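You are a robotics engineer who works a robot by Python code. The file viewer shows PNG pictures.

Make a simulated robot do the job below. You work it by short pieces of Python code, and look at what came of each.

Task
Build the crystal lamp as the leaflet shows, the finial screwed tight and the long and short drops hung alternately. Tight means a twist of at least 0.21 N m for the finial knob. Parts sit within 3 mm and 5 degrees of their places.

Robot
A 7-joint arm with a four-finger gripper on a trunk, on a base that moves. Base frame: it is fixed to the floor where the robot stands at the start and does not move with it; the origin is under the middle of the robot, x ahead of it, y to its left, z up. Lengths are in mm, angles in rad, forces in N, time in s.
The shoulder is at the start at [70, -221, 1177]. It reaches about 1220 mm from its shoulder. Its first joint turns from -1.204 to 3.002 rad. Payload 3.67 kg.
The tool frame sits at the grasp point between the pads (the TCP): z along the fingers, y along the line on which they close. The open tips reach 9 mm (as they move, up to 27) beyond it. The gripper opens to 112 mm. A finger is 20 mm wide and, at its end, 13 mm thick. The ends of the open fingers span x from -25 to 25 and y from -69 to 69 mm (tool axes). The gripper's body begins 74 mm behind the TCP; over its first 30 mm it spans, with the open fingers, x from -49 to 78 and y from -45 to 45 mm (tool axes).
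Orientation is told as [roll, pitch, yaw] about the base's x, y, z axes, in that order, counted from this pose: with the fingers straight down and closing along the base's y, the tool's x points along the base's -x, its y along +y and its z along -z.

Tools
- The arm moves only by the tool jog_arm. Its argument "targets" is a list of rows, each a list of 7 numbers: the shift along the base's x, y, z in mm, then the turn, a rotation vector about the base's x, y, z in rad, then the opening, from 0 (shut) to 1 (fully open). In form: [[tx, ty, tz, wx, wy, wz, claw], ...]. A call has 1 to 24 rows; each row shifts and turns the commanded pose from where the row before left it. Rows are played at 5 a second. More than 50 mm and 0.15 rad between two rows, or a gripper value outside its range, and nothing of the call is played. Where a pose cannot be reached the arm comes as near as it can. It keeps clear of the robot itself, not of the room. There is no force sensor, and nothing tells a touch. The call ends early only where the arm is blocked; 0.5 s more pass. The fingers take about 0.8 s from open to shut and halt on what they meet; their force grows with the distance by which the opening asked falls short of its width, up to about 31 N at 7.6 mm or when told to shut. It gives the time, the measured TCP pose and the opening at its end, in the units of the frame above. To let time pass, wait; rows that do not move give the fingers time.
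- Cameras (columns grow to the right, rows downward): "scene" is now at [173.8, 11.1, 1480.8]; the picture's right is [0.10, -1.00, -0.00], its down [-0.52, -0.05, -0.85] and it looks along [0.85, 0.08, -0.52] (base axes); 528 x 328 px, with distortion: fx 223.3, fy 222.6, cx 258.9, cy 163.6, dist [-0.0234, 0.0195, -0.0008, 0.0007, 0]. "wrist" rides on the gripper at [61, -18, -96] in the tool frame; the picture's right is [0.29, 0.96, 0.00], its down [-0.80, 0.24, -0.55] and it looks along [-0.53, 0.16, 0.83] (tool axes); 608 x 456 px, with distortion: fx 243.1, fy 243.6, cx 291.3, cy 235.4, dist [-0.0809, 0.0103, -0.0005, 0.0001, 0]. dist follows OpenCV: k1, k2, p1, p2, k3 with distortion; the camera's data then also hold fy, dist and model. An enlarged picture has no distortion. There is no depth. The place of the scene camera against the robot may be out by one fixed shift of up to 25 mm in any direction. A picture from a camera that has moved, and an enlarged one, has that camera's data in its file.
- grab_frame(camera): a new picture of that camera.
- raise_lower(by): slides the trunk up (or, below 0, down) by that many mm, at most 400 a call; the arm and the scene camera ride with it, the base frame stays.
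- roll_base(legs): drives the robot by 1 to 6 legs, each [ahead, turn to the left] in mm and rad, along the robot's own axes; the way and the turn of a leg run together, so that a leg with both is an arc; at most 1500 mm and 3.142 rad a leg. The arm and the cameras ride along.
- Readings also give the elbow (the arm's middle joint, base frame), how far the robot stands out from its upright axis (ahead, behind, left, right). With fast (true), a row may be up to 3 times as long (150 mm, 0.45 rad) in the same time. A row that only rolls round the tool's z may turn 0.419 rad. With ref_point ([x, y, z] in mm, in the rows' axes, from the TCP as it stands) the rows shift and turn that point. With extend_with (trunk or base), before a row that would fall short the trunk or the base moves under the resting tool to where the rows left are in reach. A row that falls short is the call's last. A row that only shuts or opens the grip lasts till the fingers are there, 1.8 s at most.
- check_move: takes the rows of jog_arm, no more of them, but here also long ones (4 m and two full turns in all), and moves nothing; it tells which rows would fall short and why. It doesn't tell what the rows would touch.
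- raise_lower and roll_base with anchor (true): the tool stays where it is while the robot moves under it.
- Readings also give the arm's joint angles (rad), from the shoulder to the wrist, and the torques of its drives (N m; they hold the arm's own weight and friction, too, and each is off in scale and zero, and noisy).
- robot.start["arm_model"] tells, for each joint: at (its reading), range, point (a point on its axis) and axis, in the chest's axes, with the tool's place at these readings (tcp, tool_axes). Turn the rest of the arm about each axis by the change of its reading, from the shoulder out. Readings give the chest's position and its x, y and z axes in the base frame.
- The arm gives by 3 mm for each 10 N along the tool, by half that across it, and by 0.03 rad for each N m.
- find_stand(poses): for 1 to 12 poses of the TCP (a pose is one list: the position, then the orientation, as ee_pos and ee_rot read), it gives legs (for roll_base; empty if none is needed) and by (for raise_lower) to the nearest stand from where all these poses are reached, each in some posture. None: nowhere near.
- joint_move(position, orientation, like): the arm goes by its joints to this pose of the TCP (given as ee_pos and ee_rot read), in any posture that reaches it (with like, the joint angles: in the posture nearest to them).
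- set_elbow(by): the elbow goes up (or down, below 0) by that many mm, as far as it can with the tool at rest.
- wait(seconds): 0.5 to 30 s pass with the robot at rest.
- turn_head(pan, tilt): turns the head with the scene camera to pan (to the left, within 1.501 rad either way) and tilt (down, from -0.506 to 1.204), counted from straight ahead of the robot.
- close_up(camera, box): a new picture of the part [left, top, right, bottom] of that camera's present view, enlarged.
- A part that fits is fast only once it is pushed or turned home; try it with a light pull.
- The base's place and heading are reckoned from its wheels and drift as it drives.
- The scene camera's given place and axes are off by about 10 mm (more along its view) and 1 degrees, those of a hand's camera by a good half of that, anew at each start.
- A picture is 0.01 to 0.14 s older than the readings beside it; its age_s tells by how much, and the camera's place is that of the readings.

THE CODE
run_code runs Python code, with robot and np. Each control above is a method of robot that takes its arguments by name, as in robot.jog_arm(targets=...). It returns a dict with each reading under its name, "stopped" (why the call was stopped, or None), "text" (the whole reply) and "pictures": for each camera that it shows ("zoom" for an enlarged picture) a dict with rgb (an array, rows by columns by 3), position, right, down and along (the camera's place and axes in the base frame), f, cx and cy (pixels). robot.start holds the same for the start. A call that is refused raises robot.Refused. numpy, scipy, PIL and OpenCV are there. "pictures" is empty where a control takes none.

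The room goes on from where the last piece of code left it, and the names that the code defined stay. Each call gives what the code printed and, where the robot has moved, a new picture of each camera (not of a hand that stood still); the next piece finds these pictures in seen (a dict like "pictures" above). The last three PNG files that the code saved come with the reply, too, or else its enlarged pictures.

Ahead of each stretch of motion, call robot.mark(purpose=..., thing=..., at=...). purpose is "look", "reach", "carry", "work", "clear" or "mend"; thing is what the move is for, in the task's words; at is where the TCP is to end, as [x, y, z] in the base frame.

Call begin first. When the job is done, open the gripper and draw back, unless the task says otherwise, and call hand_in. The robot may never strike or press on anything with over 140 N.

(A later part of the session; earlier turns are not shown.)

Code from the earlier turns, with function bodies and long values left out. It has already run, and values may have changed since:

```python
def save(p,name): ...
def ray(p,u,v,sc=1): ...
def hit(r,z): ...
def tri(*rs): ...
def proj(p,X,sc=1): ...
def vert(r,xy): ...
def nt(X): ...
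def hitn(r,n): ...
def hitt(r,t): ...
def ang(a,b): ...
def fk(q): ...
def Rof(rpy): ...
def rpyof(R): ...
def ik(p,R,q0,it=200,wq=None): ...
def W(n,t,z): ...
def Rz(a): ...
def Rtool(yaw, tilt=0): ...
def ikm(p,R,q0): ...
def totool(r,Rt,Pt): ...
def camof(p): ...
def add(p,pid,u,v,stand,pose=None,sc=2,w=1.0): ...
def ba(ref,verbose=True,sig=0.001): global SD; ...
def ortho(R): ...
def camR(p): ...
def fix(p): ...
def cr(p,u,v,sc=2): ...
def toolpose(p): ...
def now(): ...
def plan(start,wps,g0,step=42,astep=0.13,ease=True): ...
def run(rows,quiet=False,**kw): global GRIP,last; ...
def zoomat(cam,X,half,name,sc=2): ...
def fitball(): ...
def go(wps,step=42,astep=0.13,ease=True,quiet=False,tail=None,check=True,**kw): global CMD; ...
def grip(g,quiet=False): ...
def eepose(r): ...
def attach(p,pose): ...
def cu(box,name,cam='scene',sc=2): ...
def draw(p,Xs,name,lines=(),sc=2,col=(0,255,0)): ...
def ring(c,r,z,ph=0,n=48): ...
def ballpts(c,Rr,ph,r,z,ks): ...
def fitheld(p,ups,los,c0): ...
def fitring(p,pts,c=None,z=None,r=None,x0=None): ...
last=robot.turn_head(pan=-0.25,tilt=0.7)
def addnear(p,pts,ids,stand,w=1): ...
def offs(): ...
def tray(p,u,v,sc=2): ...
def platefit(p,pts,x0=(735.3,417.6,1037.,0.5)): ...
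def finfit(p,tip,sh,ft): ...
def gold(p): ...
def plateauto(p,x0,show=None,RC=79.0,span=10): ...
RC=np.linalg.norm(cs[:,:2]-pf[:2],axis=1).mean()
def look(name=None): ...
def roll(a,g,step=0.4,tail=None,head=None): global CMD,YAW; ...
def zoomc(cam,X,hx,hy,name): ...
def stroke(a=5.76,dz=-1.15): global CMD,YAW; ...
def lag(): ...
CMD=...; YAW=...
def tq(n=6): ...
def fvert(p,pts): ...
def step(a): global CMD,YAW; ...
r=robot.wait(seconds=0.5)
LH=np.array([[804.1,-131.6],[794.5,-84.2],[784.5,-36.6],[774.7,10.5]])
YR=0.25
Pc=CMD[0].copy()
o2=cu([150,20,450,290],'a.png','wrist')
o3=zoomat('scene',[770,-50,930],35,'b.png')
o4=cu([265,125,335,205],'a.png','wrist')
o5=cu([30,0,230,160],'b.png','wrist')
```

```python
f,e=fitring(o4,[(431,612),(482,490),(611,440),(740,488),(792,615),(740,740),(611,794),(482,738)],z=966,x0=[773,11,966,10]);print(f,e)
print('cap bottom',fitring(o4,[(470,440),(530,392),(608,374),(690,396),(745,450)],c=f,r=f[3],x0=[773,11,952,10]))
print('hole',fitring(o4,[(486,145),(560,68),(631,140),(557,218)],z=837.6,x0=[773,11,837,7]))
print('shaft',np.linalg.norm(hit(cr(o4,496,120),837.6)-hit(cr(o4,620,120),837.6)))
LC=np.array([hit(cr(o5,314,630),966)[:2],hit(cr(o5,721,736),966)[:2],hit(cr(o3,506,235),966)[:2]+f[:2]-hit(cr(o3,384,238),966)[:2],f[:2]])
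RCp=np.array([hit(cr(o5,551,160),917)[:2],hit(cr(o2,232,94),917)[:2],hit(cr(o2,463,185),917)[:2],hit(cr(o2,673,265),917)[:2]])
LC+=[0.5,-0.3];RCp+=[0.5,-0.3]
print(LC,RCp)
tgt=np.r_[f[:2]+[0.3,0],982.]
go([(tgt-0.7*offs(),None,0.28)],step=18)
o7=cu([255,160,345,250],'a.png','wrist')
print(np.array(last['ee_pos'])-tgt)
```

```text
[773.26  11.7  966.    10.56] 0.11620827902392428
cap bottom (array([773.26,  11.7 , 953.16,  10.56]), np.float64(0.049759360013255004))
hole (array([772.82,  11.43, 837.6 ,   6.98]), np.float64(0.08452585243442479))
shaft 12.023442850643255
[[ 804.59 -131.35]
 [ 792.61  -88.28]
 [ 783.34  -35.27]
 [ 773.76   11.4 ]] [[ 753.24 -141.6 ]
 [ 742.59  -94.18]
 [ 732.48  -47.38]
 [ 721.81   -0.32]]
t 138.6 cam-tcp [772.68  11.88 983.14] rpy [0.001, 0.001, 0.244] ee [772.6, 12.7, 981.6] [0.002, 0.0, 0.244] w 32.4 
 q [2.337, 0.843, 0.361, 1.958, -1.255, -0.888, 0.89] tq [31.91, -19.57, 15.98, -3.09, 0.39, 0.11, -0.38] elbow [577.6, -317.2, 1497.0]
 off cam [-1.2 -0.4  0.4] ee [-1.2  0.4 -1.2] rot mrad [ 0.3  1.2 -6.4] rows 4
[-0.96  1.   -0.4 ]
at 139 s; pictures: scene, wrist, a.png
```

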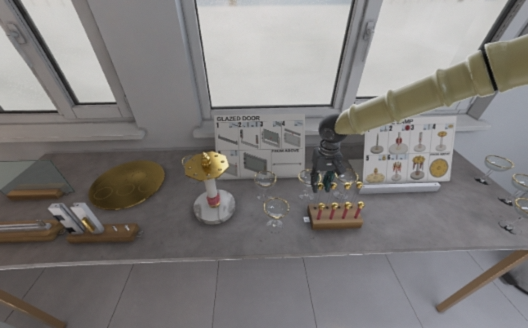

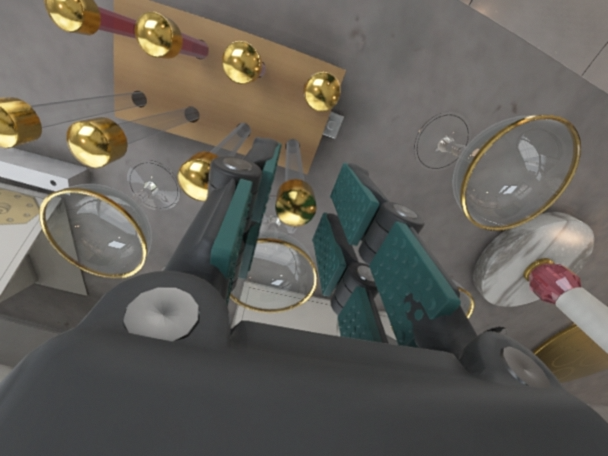

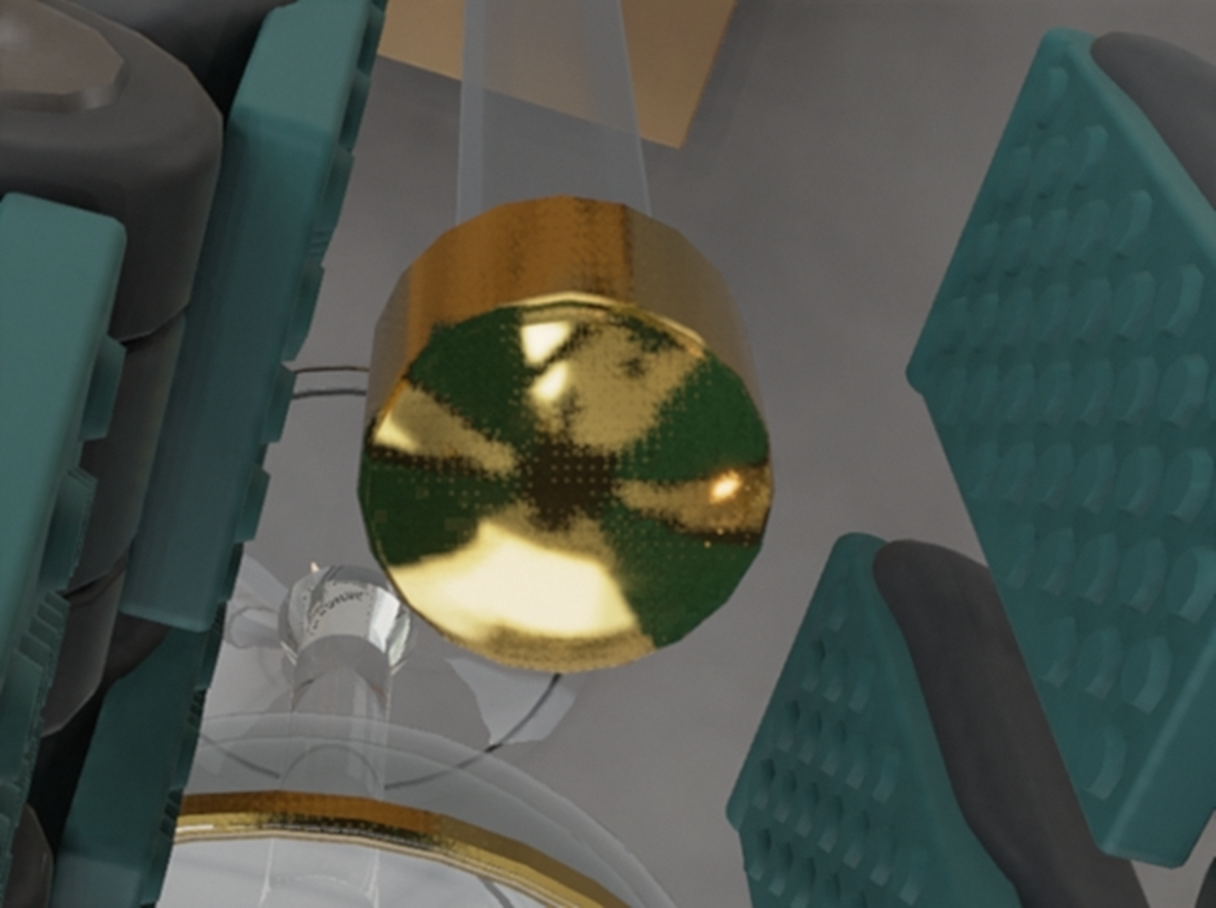

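```python
c=hit(cr(o7,566,481),966);P,R=o7['ee'];print(R.T@(c-P))
go([(CMD[0]+np.r_[(c-P)[:2],0],None,0.24)],tail=[[0,0,0,0,0,0,0.0]])
o8=cu([255,160,345,250],'a.png','wrist')
PL=np.array([735.3,418.0,1036.3,0.485])
def hole(k,x=None):
    x=PL if x is None else x;a=x[3]+k*np.pi/4;return np.array([x[0]+58.3*np.cos(a),x[1]+58.3*np.sin(a),x[2]])
H=hole(2);Pc=CMD[0].copy()
robot.mark(purpose='carry',thing='long drop',at=[H[0],H[1],1066.])
if 16<last['width']<23:
    go([(Pc+[0,0,55],None,0),(Pc+[-5,40,190],Rtool(0.3),0),(np.array([705,330,1280.]),Rtool(0.46),0),(np.r_[H[:2],1240],Rtool(0.485),0)],step=44)
    o9=cu([230,60,370,240],'b.png','wrist')
    o10=zoomat('scene',H+[0,0,70],40,'c.png')
```

```text
[-0.76 -1.51 15.6 ]
t 139.3 cam-tcp [774.15   9.54 983.42] rpy [0.002, 0.002, 0.244] ee [773.3, 10.3, 980.4] [0.005, 0.003, 0.243] w 18.1 
 q [2.339, 0.848, 0.36, 1.957, -1.253, -0.89, 0.885] tq [32.5, -19.54, 16.35, -2.97, 0.33, -0.09, -0.16] elbow [579.7, -316.8, 1492.5]
 off cam [-0.8 -1.5  0.7] ee [-1.6 -0.7 -2.4] rot mrad [ 1.8  2.5 -6.3] rows 2
t 143.1 cam-tcp [ 708.43  466.67 1243.14] rpy [-0.003, 0.002, 0.476] ee [707.1, 468.5, 1242.1] [-0.003, 0.0, 0.477] w 18.1 
 q [2.288, 0.155, 0.848, 1.436, -0.737, -1.237, 0.817] tq [43.84, 4.18, 15.21, -10.16, 0.22, 0.13, -0.35] elbow [557.0, 33.0, 1595.6]
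 off cam [ 0.3 -2.9  3.1] ee [-1.  -1.1  2.1] rot mrad [-3.7 -0.2 -8.7] rows 16
at 143 s; pictures: scene, wrist, a.png, b.png, c.png
```

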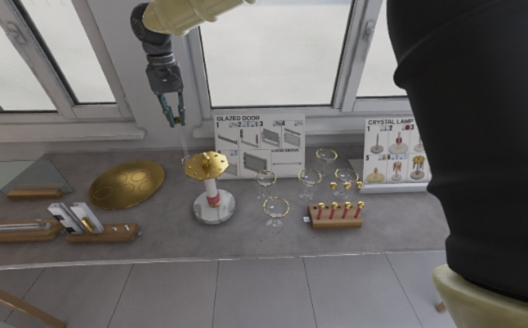

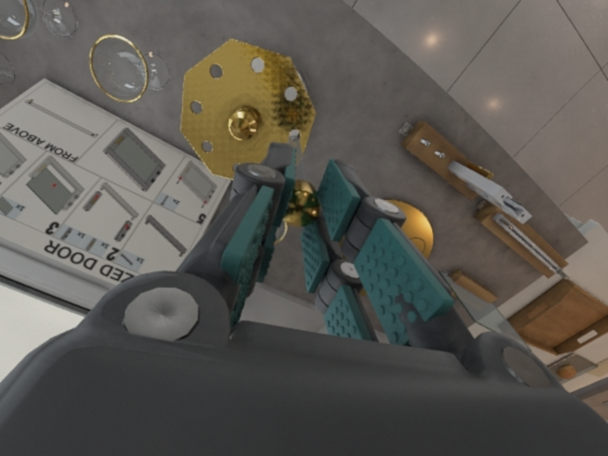

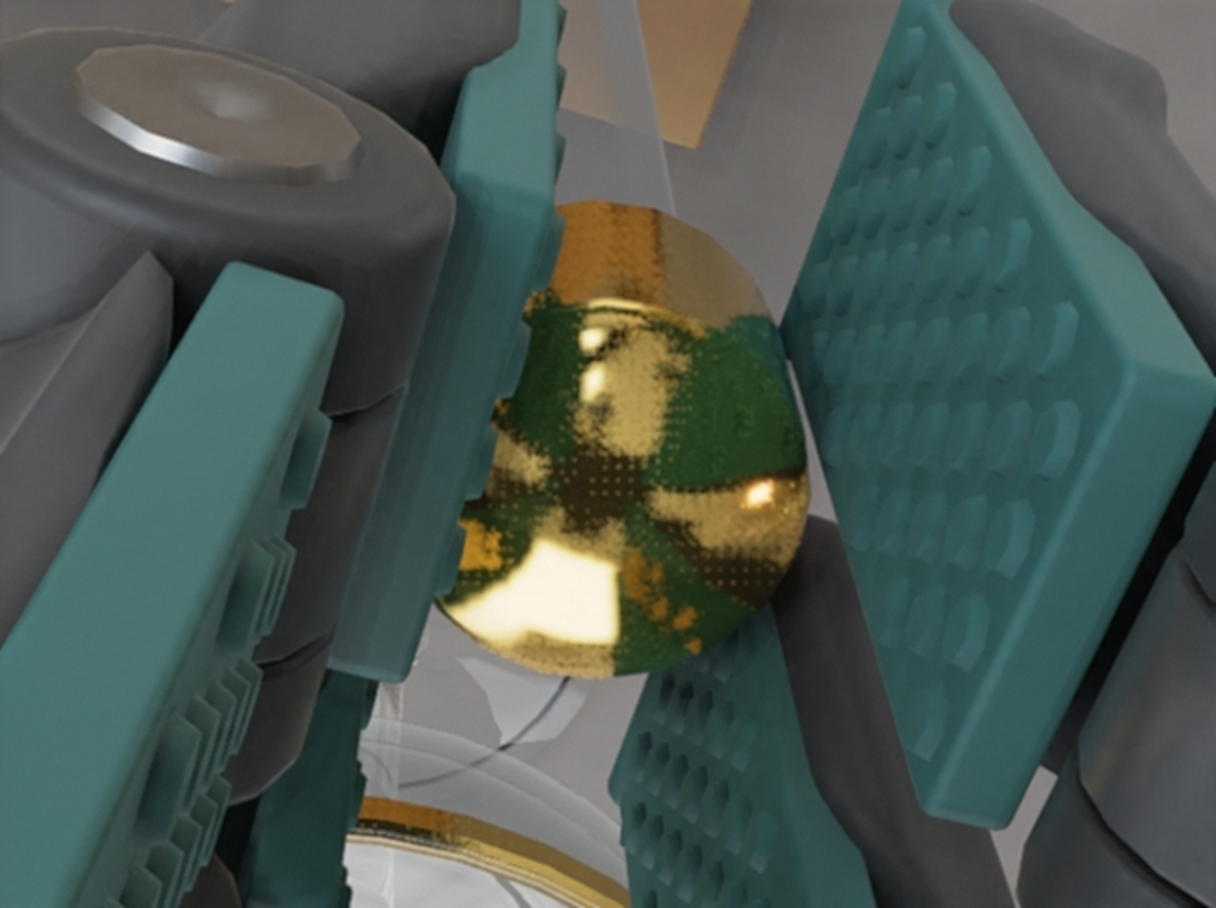

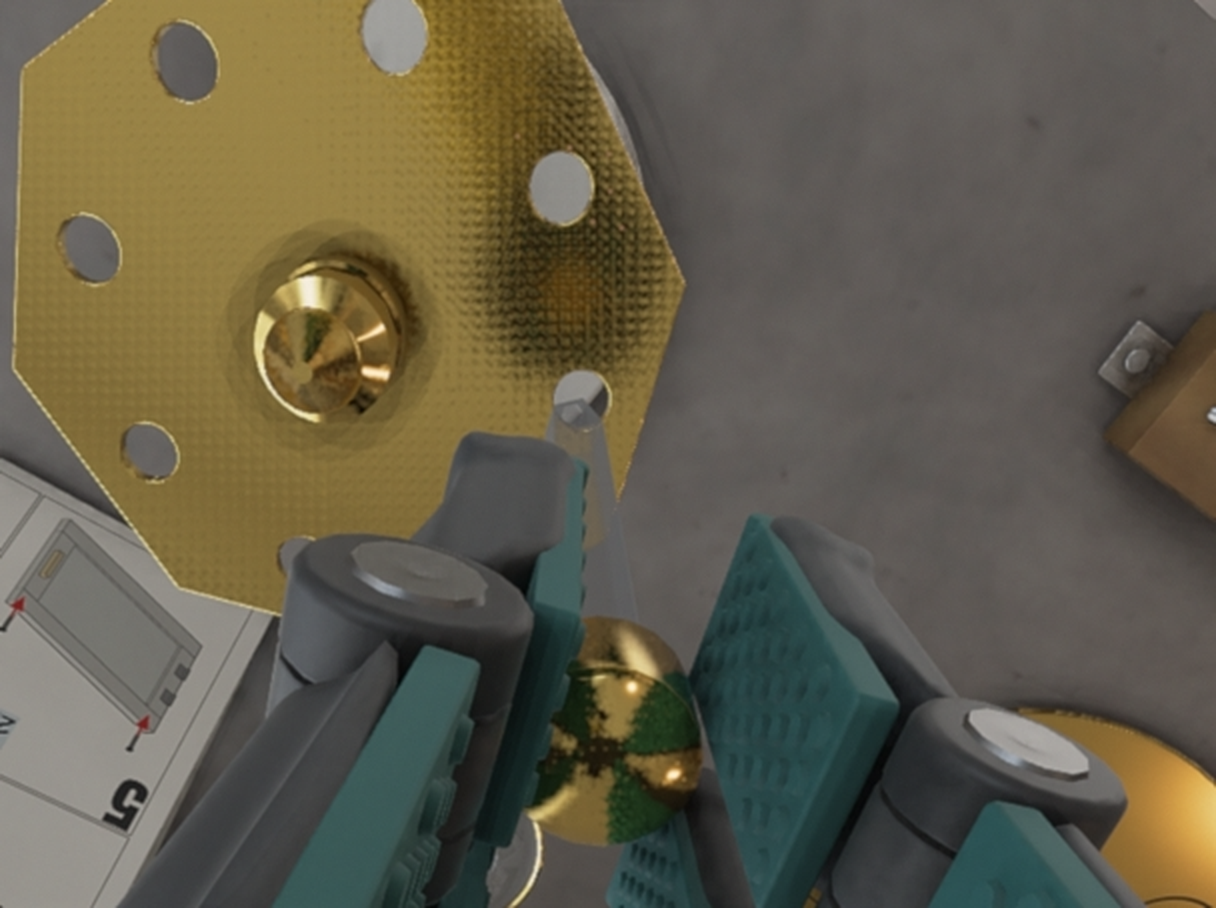

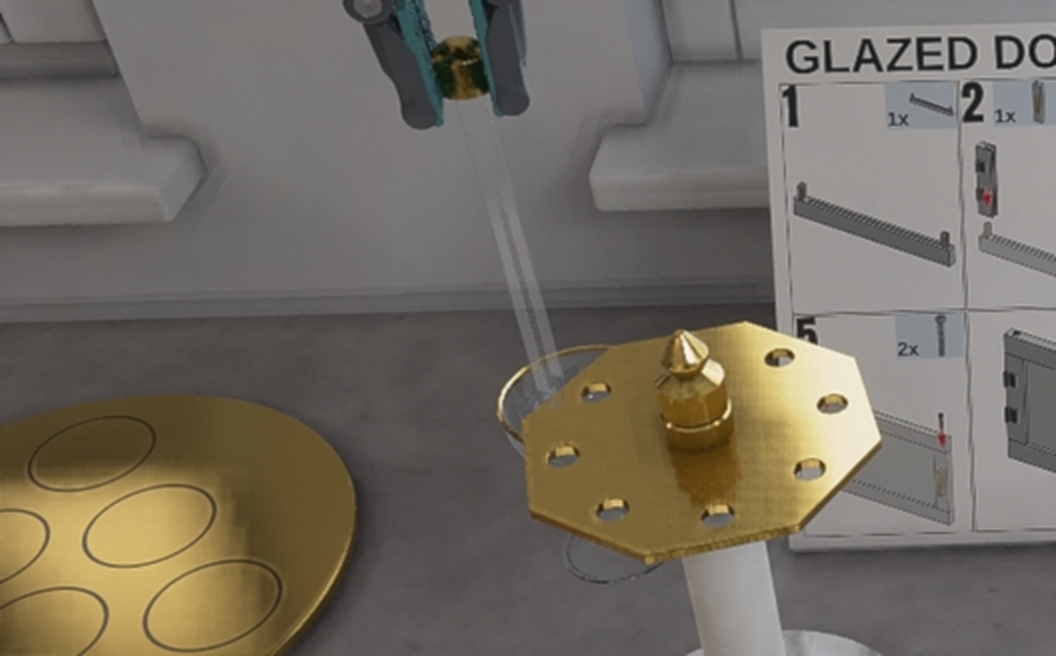

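```python
o11=cu([273,120,317,164],'a.png','wrist');o12=zoomc('scene',H+[0,0,25],10,7,'b.png')
o13=cu([150,10,450,300],None,'wrist');x,n,e=plateauto(o13,PL,None,RC);print(x,n,e,hole(2,x),hit(cr(o9,583,400),x[2]))
```

```text
[ 734.52  419.16 1035.9     0.48] 61 0.277862574300231 [ 707.42  470.77 1035.9 ] [ 707.38  470.99 1035.9 ]
at 143 s; pictures: a.png, b.png
```

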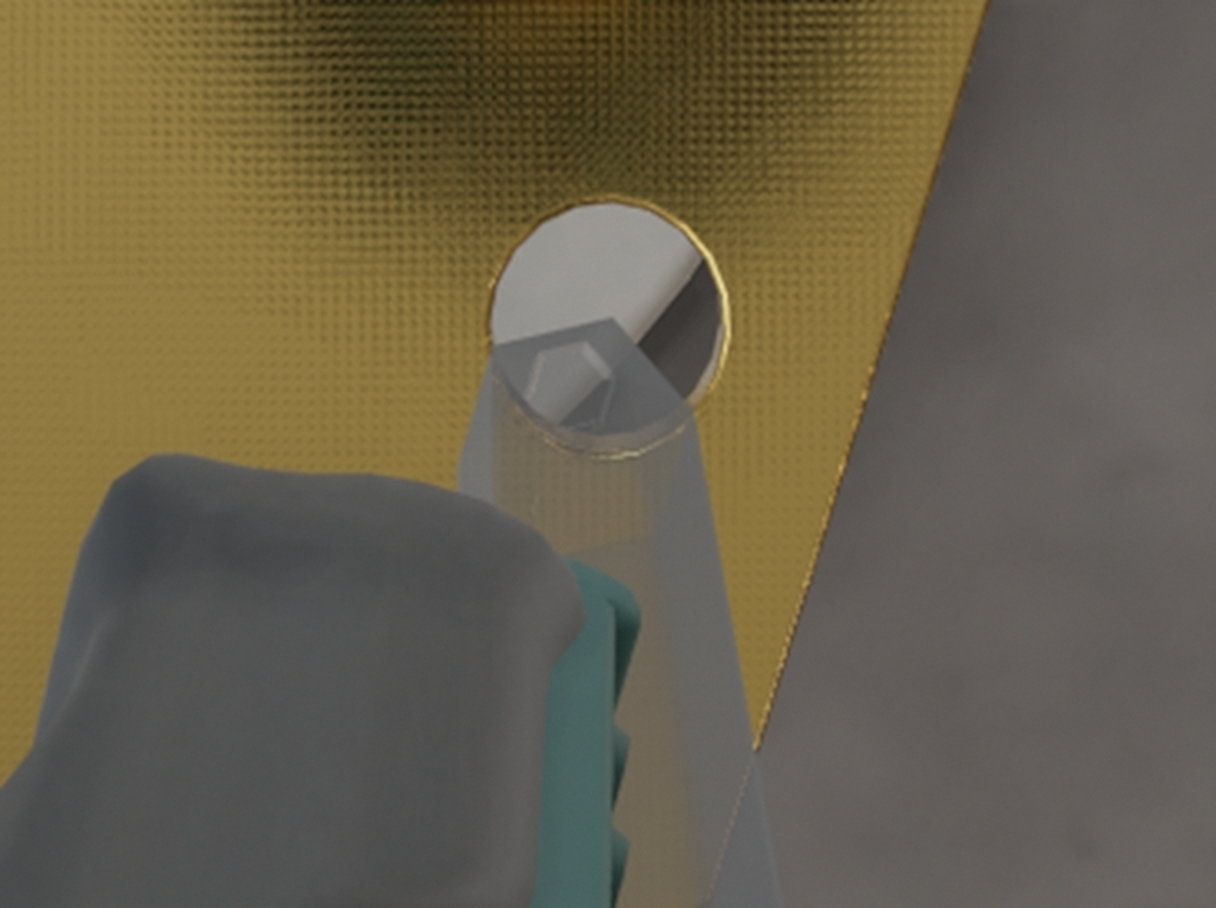

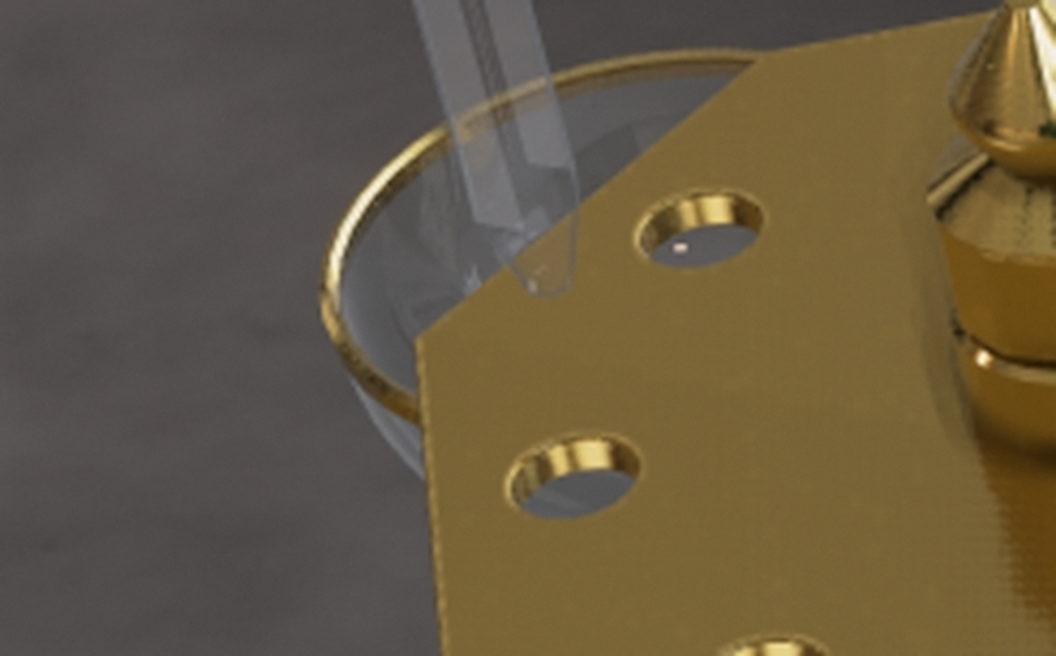

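```python
Hw=hit(cr(o11,609,326),1035.9);Hs=hit(cr(o12,573,476),1035.9);print(Hw,Hs)
o,d=cr(o12,549,283);tip,e=tri(cr(o11,566,387),(o+Hw-Hs,d));P,R=o11['ee'];TIPL=R.T@(tip-P);print(tip,e,'tool',TIPL,'to hole',Hw-tip)
print('cap',hit(tray(o8,600,487),15.5))
```

```text
[ 707.6  470.9 1035.9] [ 711.15  471.49 1035.9 ]
[ 707.81  467.45 1063.81] [0.2, 0.2] tool [ -0.29  -0.69 178.29] to hole [ -0.21   3.46 -27.91]
cap [-0.56  0.23 15.5 ]
at 143 s; pictures: none, as the robot has not moved
```

```python
Pc=CMD[0].copy();dx=np.array([-0.2,3.0,0])
go([(Pc+dx+[0,0,-17],None,0),(Pc+dx+[0,0,-50],None,0)],step=12)
o14=cu([255,100,335,180],'a.png','wrist');o15=zoomc('scene',H+[0,0,0],16,11,'b.png')
```

```text
t 144.7 cam-tcp [ 709.26  474.13 1192.97] rpy [-0.012, 0.002, 0.477] ee [707.7, 474.1, 1190.2] [-0.009, 0.004, 0.478] w 18.1 
 q [2.241, 0.138, 0.824, 1.456, -0.766, -1.173, 0.838] tq [43.85, 2.7, 15.58, -10.12, 0.57, 0.72, -0.3] elbow [565.7, 45.6, 1576.8]
 off cam [1.3 1.5 3. ] ee [-0.2  1.5  0.2] rot mrad [-11.7  -3.8  -8.2] rows 6
at 145 s; pictures: scene, wrist, a.png, b.png
```

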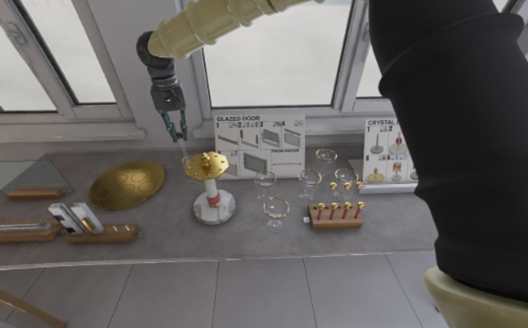

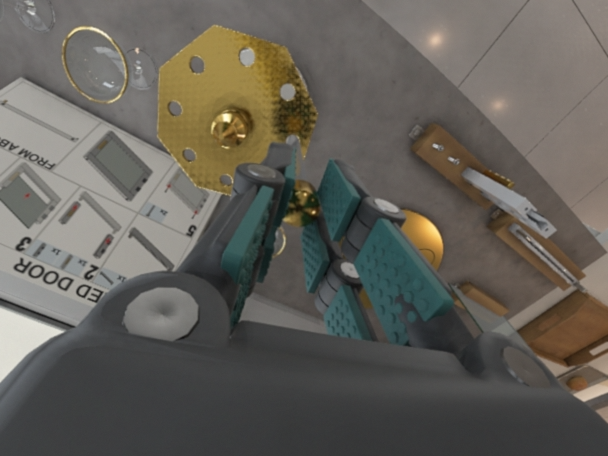

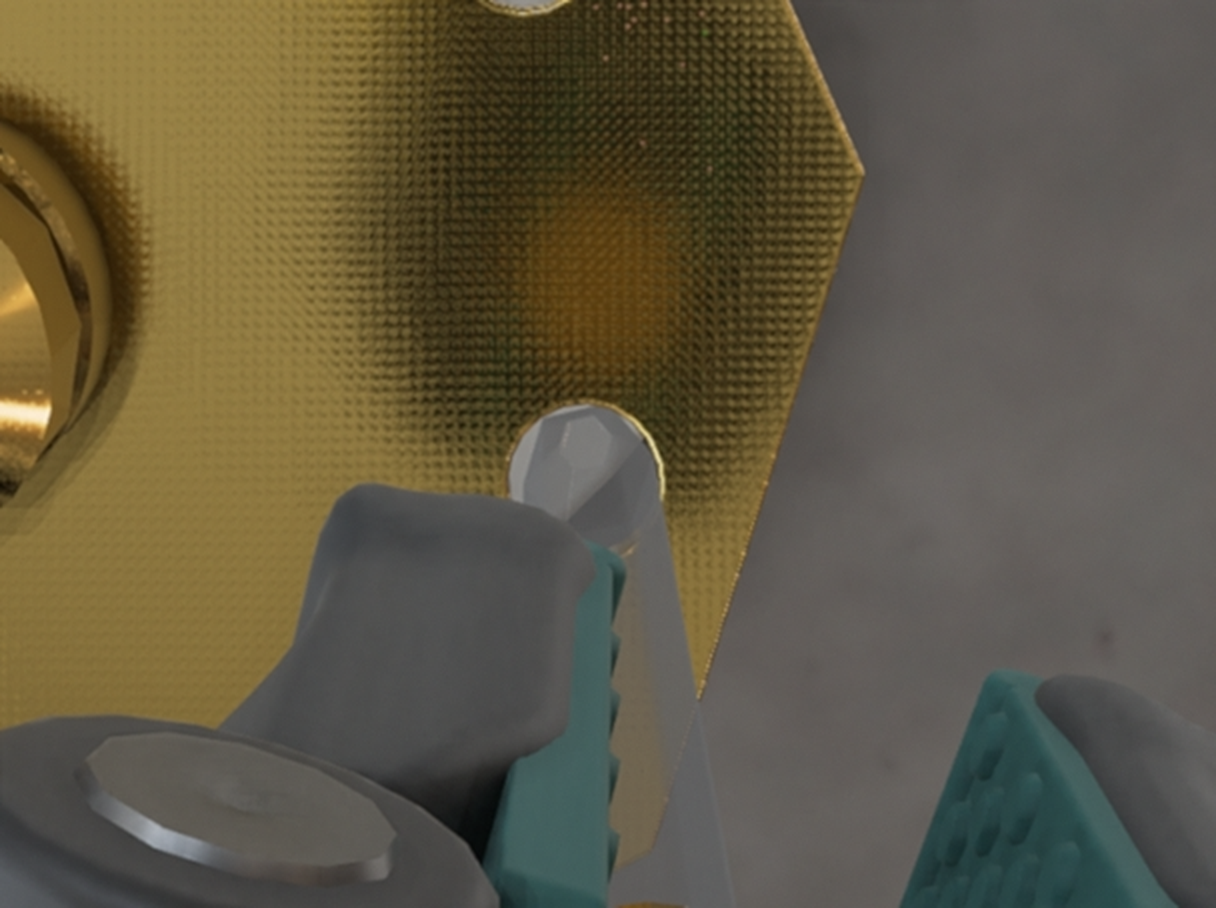

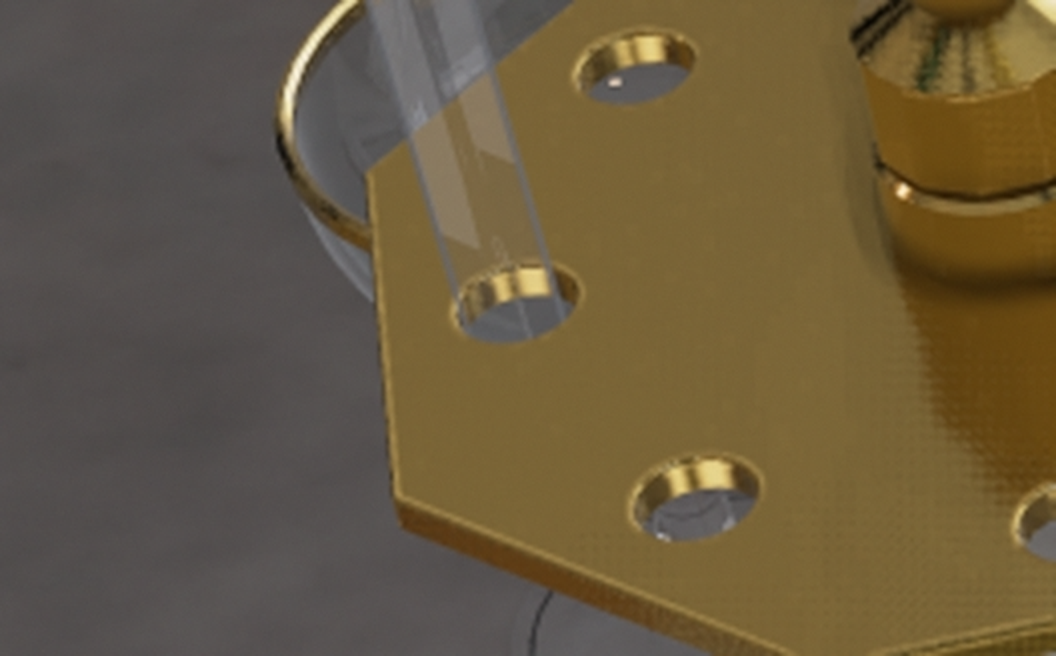

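```python
tg=np.array([708.1,470.2,1065.3])
go([(np.r_[tg[:2],1170],None,0),(np.r_[tg[:2],1074],None,0),(tg,None,0)],step=22)
o16=cu([100,10,450,330],None,'wrist');x,n,e=plateauto(o16,PL,'a.png',RC);P,R=o16['ee'];print(x,n,e,'cap bottom - hole',P+R@np.array([-0.5,0.2,28.4])-hole(2,x))
```

```text
t 146.4 cam-tcp [ 708.08  470.14 1066.6 ] rpy [-0.006, -0.002, 0.477] ee [709.1, 471.1, 1065.2] [-0.003, 0.0, 0.476] w 18.1 
 q [2.124, 0.115, 0.757, 1.499, -0.843, -1.007, 0.885] tq [42.92, -0.07, 15.75, -7.81, 0.85, 1.39, -0.34] elbow [593.8, 72.4, 1524.1]
 off cam [-0.  -0.1  1.3] ee [ 1.   0.9 -0.1] rot mrad [-4.3 -4.  -8.2] rows 7
[ 735.95  418.21 1035.97    0.48] 20 0.1855568695164398 cap bottom - hole [0.56 1.52 0.83]
at 146 s; pictures: scene, wrist, a.png
```

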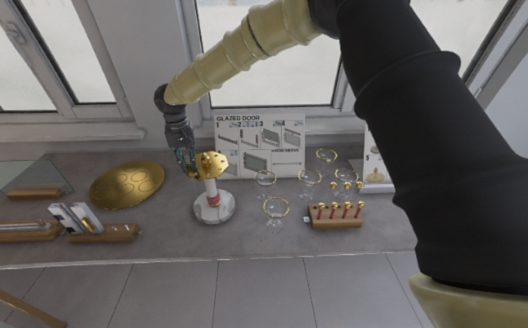

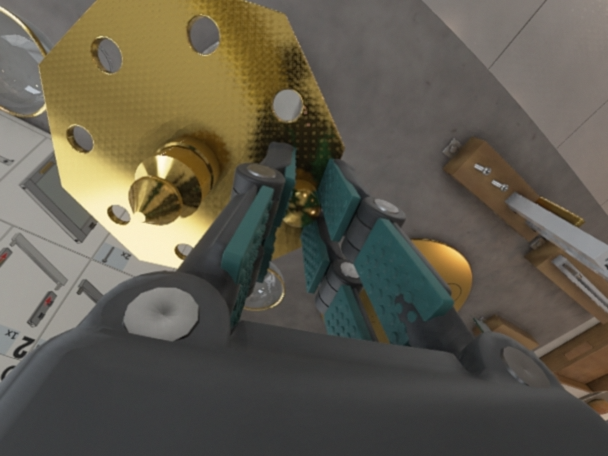

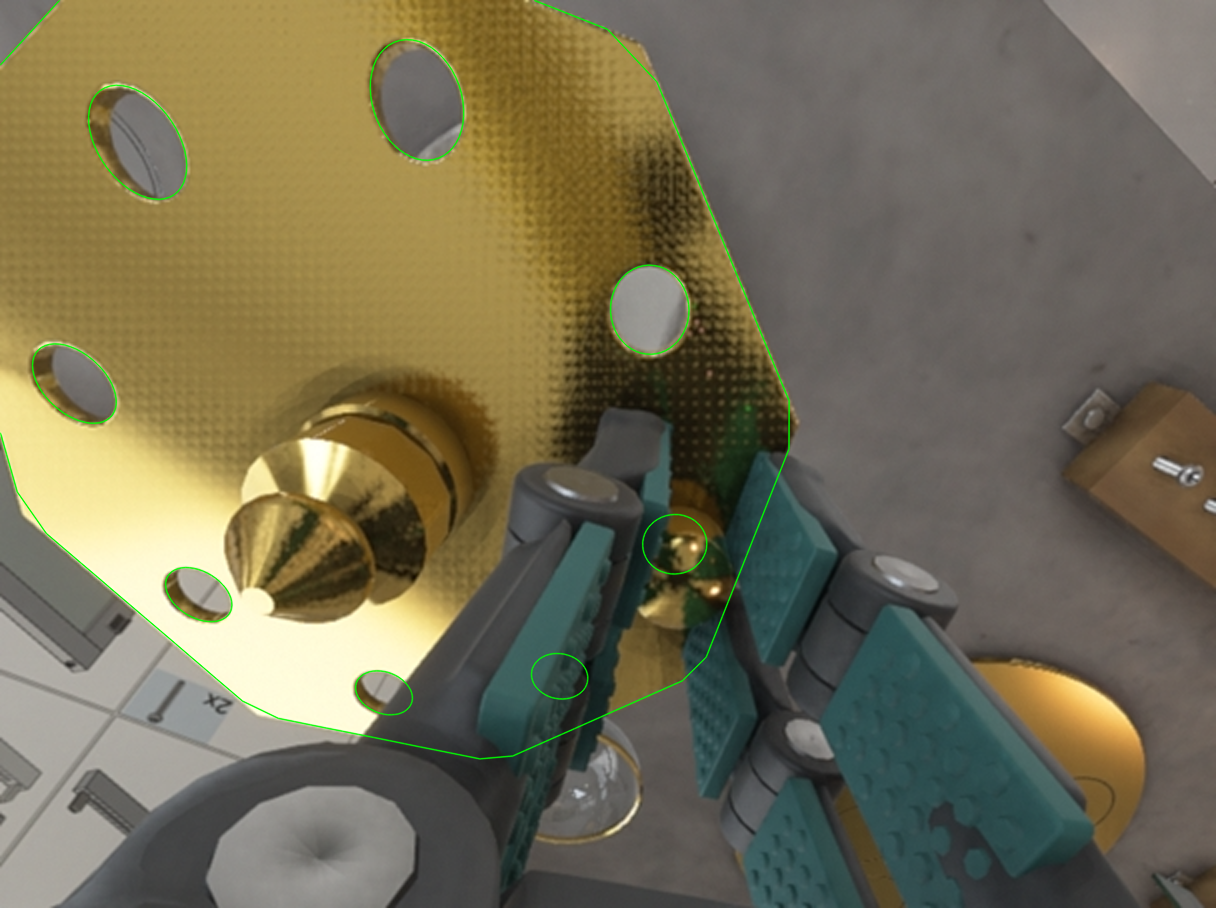

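```python
def leave_and_reach(cap,zrim,thing):
    robot.mark(purpose='clear',thing=held,at=[*CMD[0][:2],1125.])
    grip(0.25,quiet=True)
    Pc=CMD[0].copy();y0=rpyof(CMD[1])[2]
    robot.mark(purpose='reach',thing=thing,at=[cap[0],cap[1],zrim+16.])
    a=np.r_[cap,0];b=np.r_[Pc[:2],0]
    go([(Pc+[0,0,45],None,0.25),(b+(a-b)*0.2+[0,0,1140],Rtool(y0+(YR-y0)*0.2),0.28),(b+(a-b)*0.88+[0,0,zrim+115],Rtool(y0+(YR-y0)*0.95),0.3),(np.r_[cap,zrim+50],Rtool(YR),0.3)],step=44)
def capcheck(cap,zrim,name):
    p=cu([255,125,345,215],None,'wrist');draw(p,[],name,[ring(cap,10.56,zrim),ring(cap,10.56,zrim-13)]);return p
held='long drop'
leave_and_reach(LC[2],966,'long drop')
p1=capcheck(LC[2],966,'a.png');p2=zoomat('scene',[735,418,950],45,'b.png')
```

```text
t 150.5 cam-tcp [ 784.57  -36.76 1020.64] rpy [-0.002, 0.0, 0.242] ee [784.7, -35.9, 1018.6] [0.0, 0.001, 0.241] w 33.4 
 q [2.48, 0.874, 0.244, 1.953, -1.183, -0.92, 0.766] tq [30.89, -23.25, 15.72, -3.38, 0.21, 0.08, -0.32] elbow [548.2, -347.3, 1521.1]
 off cam [ 1.2 -1.5  4.6] ee [ 1.4 -0.6  2.6] rot mrad [-2.2 -0.2 -8.3] rows 15
at 150 s; pictures: scene, wrist, a.png, b.png
```

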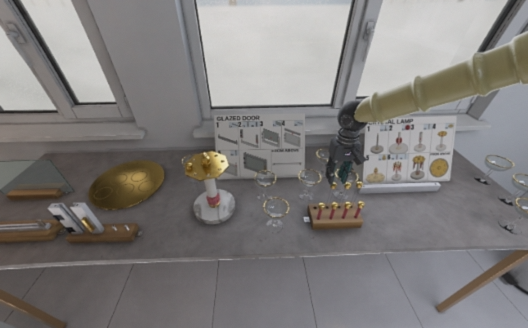

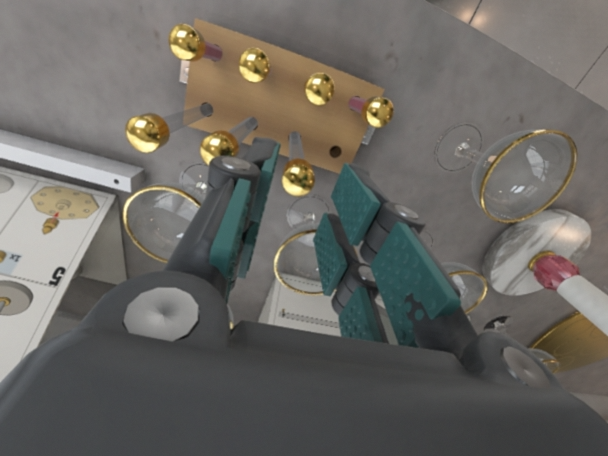

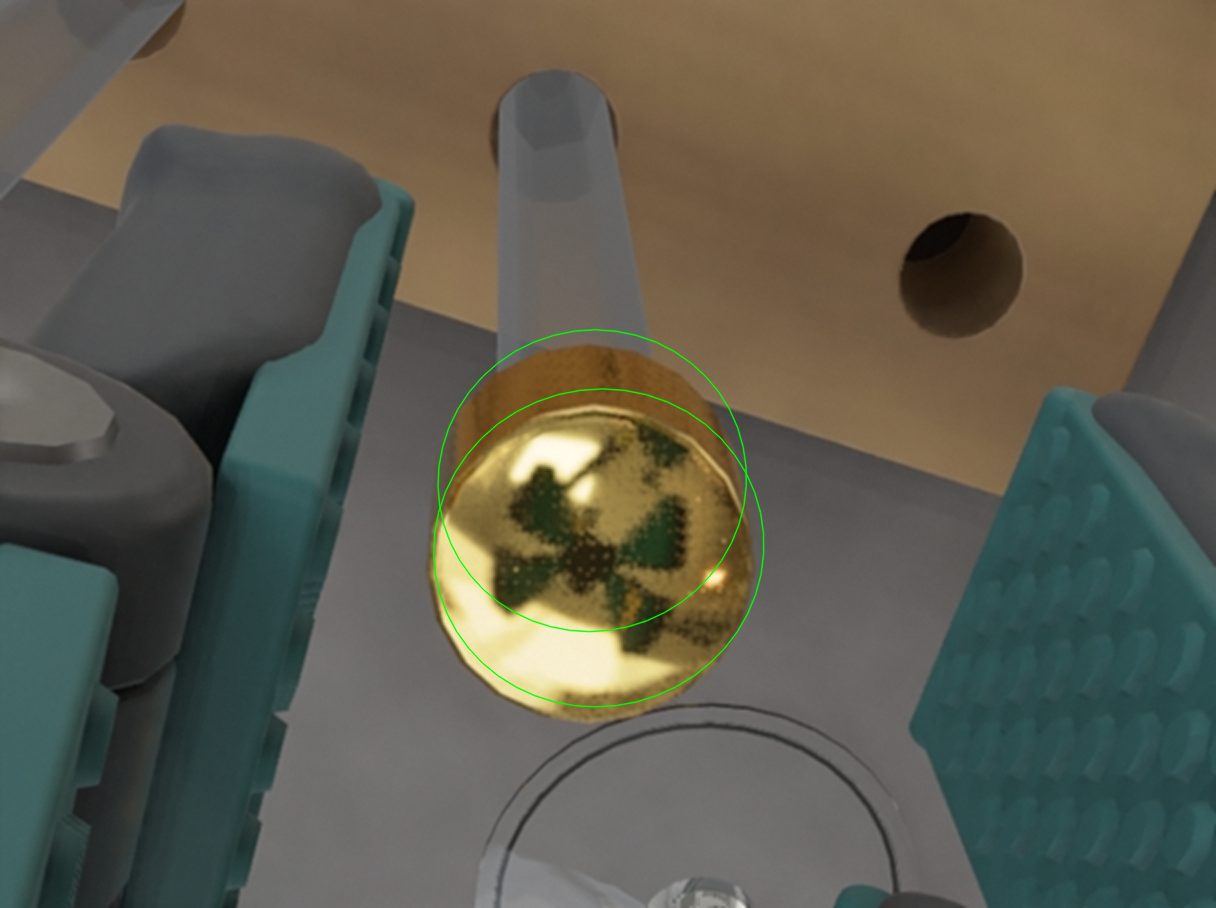

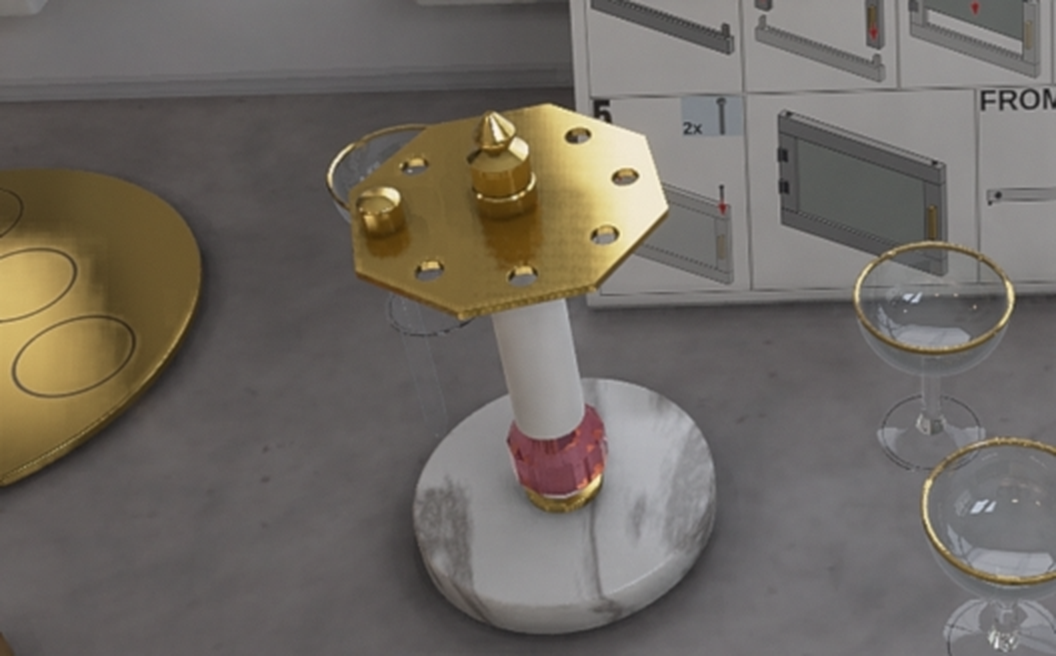

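```python
def pick(cap,zrim):
    tgt=np.r_[cap,zrim+16.]
    go([(tgt+[0.6,0,0],None,0.27)],step=16,quiet=True)
    e=tgt-np.array(last['ee_pos']);print('grip err',e.round(1))
    if np.abs(e).max()>3: return False
    grip(0.0,quiet=True);print('width',last['width']);return 16<last['width']<21
def carry(k,yaw,L,via):
    """L: tip below the TCP"""
    H=hole(k);Pc=CMD[0].copy()
    robot.mark(purpose='carry',thing=held,at=[H[0],H[1],1065.])
    zt=H[2]+L
    go([(Pc+[0,0,55],None,0),(np.array([Pc[0]+(via[0]-Pc[0])*0.15,Pc[1]+(via[1]-Pc[1])*0.15,zt-50]),Rtool(YR+(yaw-YR)*0.25),0),(np.r_[via,zt+60],Rtool(YR+(yaw-YR)*0.9),0),(np.r_[H[:2],zt+14],Rtool(yaw),0)],step=44)
    p=cu([120,0,480,290],None,'wrist');x,n,e=plateauto(p,PL,None,RC);P,R=p['ee']
    print('plate',x,n,e,'hole-tip(nominal)',(hole(k,x)-(P+R@np.array([-0.3,0,L]))).round(1))
    a=cu([268,115,322,169],'a.png','wrist');b=zoomc('scene',H+[0,0,15],12,8,'b.png')
    return a,b,x
cap=hit(cr(p1,591,564),966)[:2];print(cap,LC[2])
if pick((cap*2+LC[2])/3,966): A,B,X=carry(0,0.485,178.3,[792,340])
```

```text
[784.18 -35.3 ] [783.34 -35.27]
grip err [-0.5  0.4  1. ]
width 17.9
t 156.8 cam-tcp [ 786.02  443.64 1227.42] rpy [-0.003, 0.002, 0.48] ee [785.3, 443.9, 1226.9] [-0.002, 0.0, 0.479] w 17.9 
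 q [2.241, 0.169, 0.77, 1.314, -0.714, -1.246, 0.67] tq [46.64, 2.32, 13.2, -10.16, 0.33, 0.0, -0.46] elbow [576.3, 29.6, 1576.6]
 off cam [-0.9 -1.5 -1.2] ee [-1.6 -1.3 -1.7] rot mrad [-3.9  0.2 -4.6] rows 16
plate [ 734.55  417.9  1036.42    0.48] 64 0.26379593846537225 hole-tip(nominal) [  0.7   1.2 -12.2]
at 157 s; pictures: scene, wrist, a.png, b.png
```

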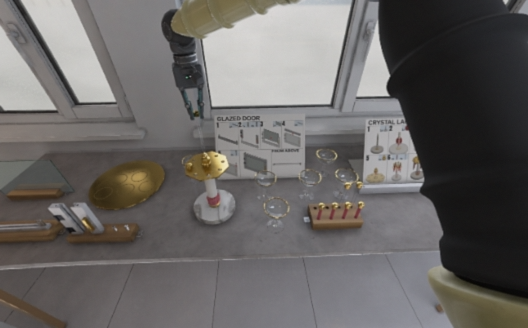

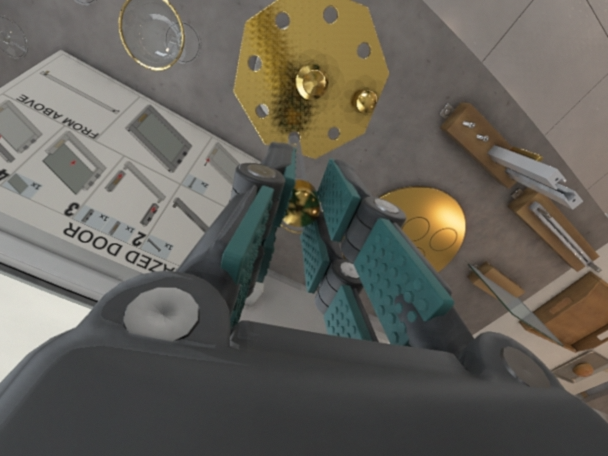

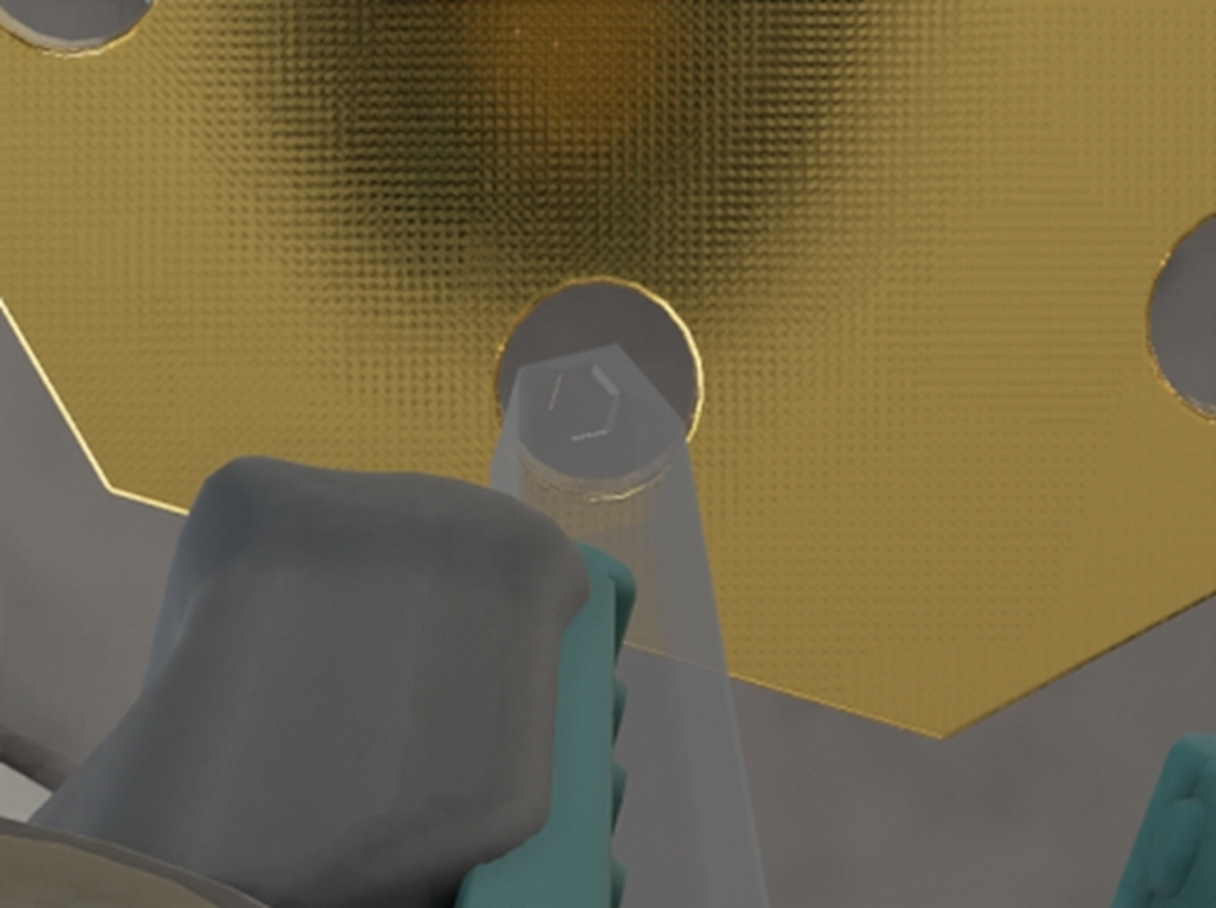

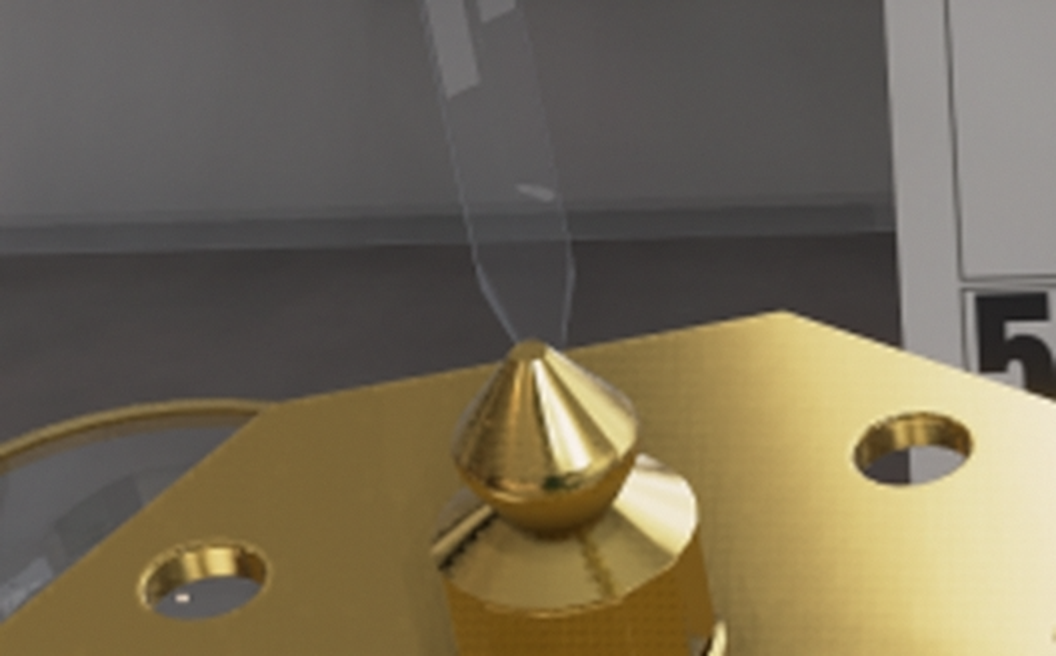

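```python
def tiperr(a,uv,k,x,L):
    P,R=a['ee'];t=hit(tray(a,*uv),L);e=hole(k,x)-(P+R@t);print('tip in tool',t.round(1),'hole-tip',e.round(1));return t,e
def relhole(k,t,L,name=None):
    p=cu([100,0,500,330],None,'wrist');x,n,e=plateauto(p,PL,name,RC);P,R=p['ee']
    if x is None or n<15: print('no plate fit',n);return None
    top=P+R@np.array([-0.5,0.1,28.4]);tip=P+R@t;H=hole(k,x);s=(top[2]-H[2])/(top[2]-tip[2])
    e=H-(top+(tip-top)*s);e[2]=H[2]-top[2];print(' plate',x.round(2),n,'hole-shaft',e.round(1),'wrist tq',last['joint torques'][4:]);return e
def insert(k,t,e,L):
    Pc=CMD[0].copy();d=np.r_[e[:2]*0.3,0]
    go([(Pc+d+[0,0,-8],None,0),(Pc+d+[0,0,e[2]-30],None,0)],step=12,quiet=True)
    e2=relhole(k,t,L)
    if e2 is None or abs(last['ee_pos'][2]-CMD[0][2])>3.5 or np.abs(e2[:2]).max()>3: return False
    Pc=CMD[0].copy();d=np.r_[e2[:2]*0.8,0]
    go([(Pc+d+[0,0,-20],None,0),(np.r_[(Pc+d)[:2],1073],None,0),(np.r_[(Pc+d)[:2],1065.2],None,0)],step=22,quiet=True)
    e3=relhole(k,t,L,'a.png');print(last['ee_pos'],CMD[0]);return True
t,e=tiperr(A,(583,402),0,X,178.3)
print(insert(0,t,e,178.3))
```

```text
tip in tool [ -0.2  -0.3 178.3] hole-tip [  0.6   1.5 -12.2]
 plate [ 735.38  417.99 1035.78    0.48] 53 hole-shaft [   0.2    0.4 -121.5] wrist tq [0.33, -0.12, -0.25]
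 plate [ 735.09  417.66 1037.25    0.48] 17 hole-shaft [-0.5 -1.4 -0.9] wrist tq [0.7, -0.2, -0.38]
[786.9, 445.8, 1066.5] [ 787.25  445.95 1065.2 ]
True
at 160 s; pictures: scene, wrist, a.png
```

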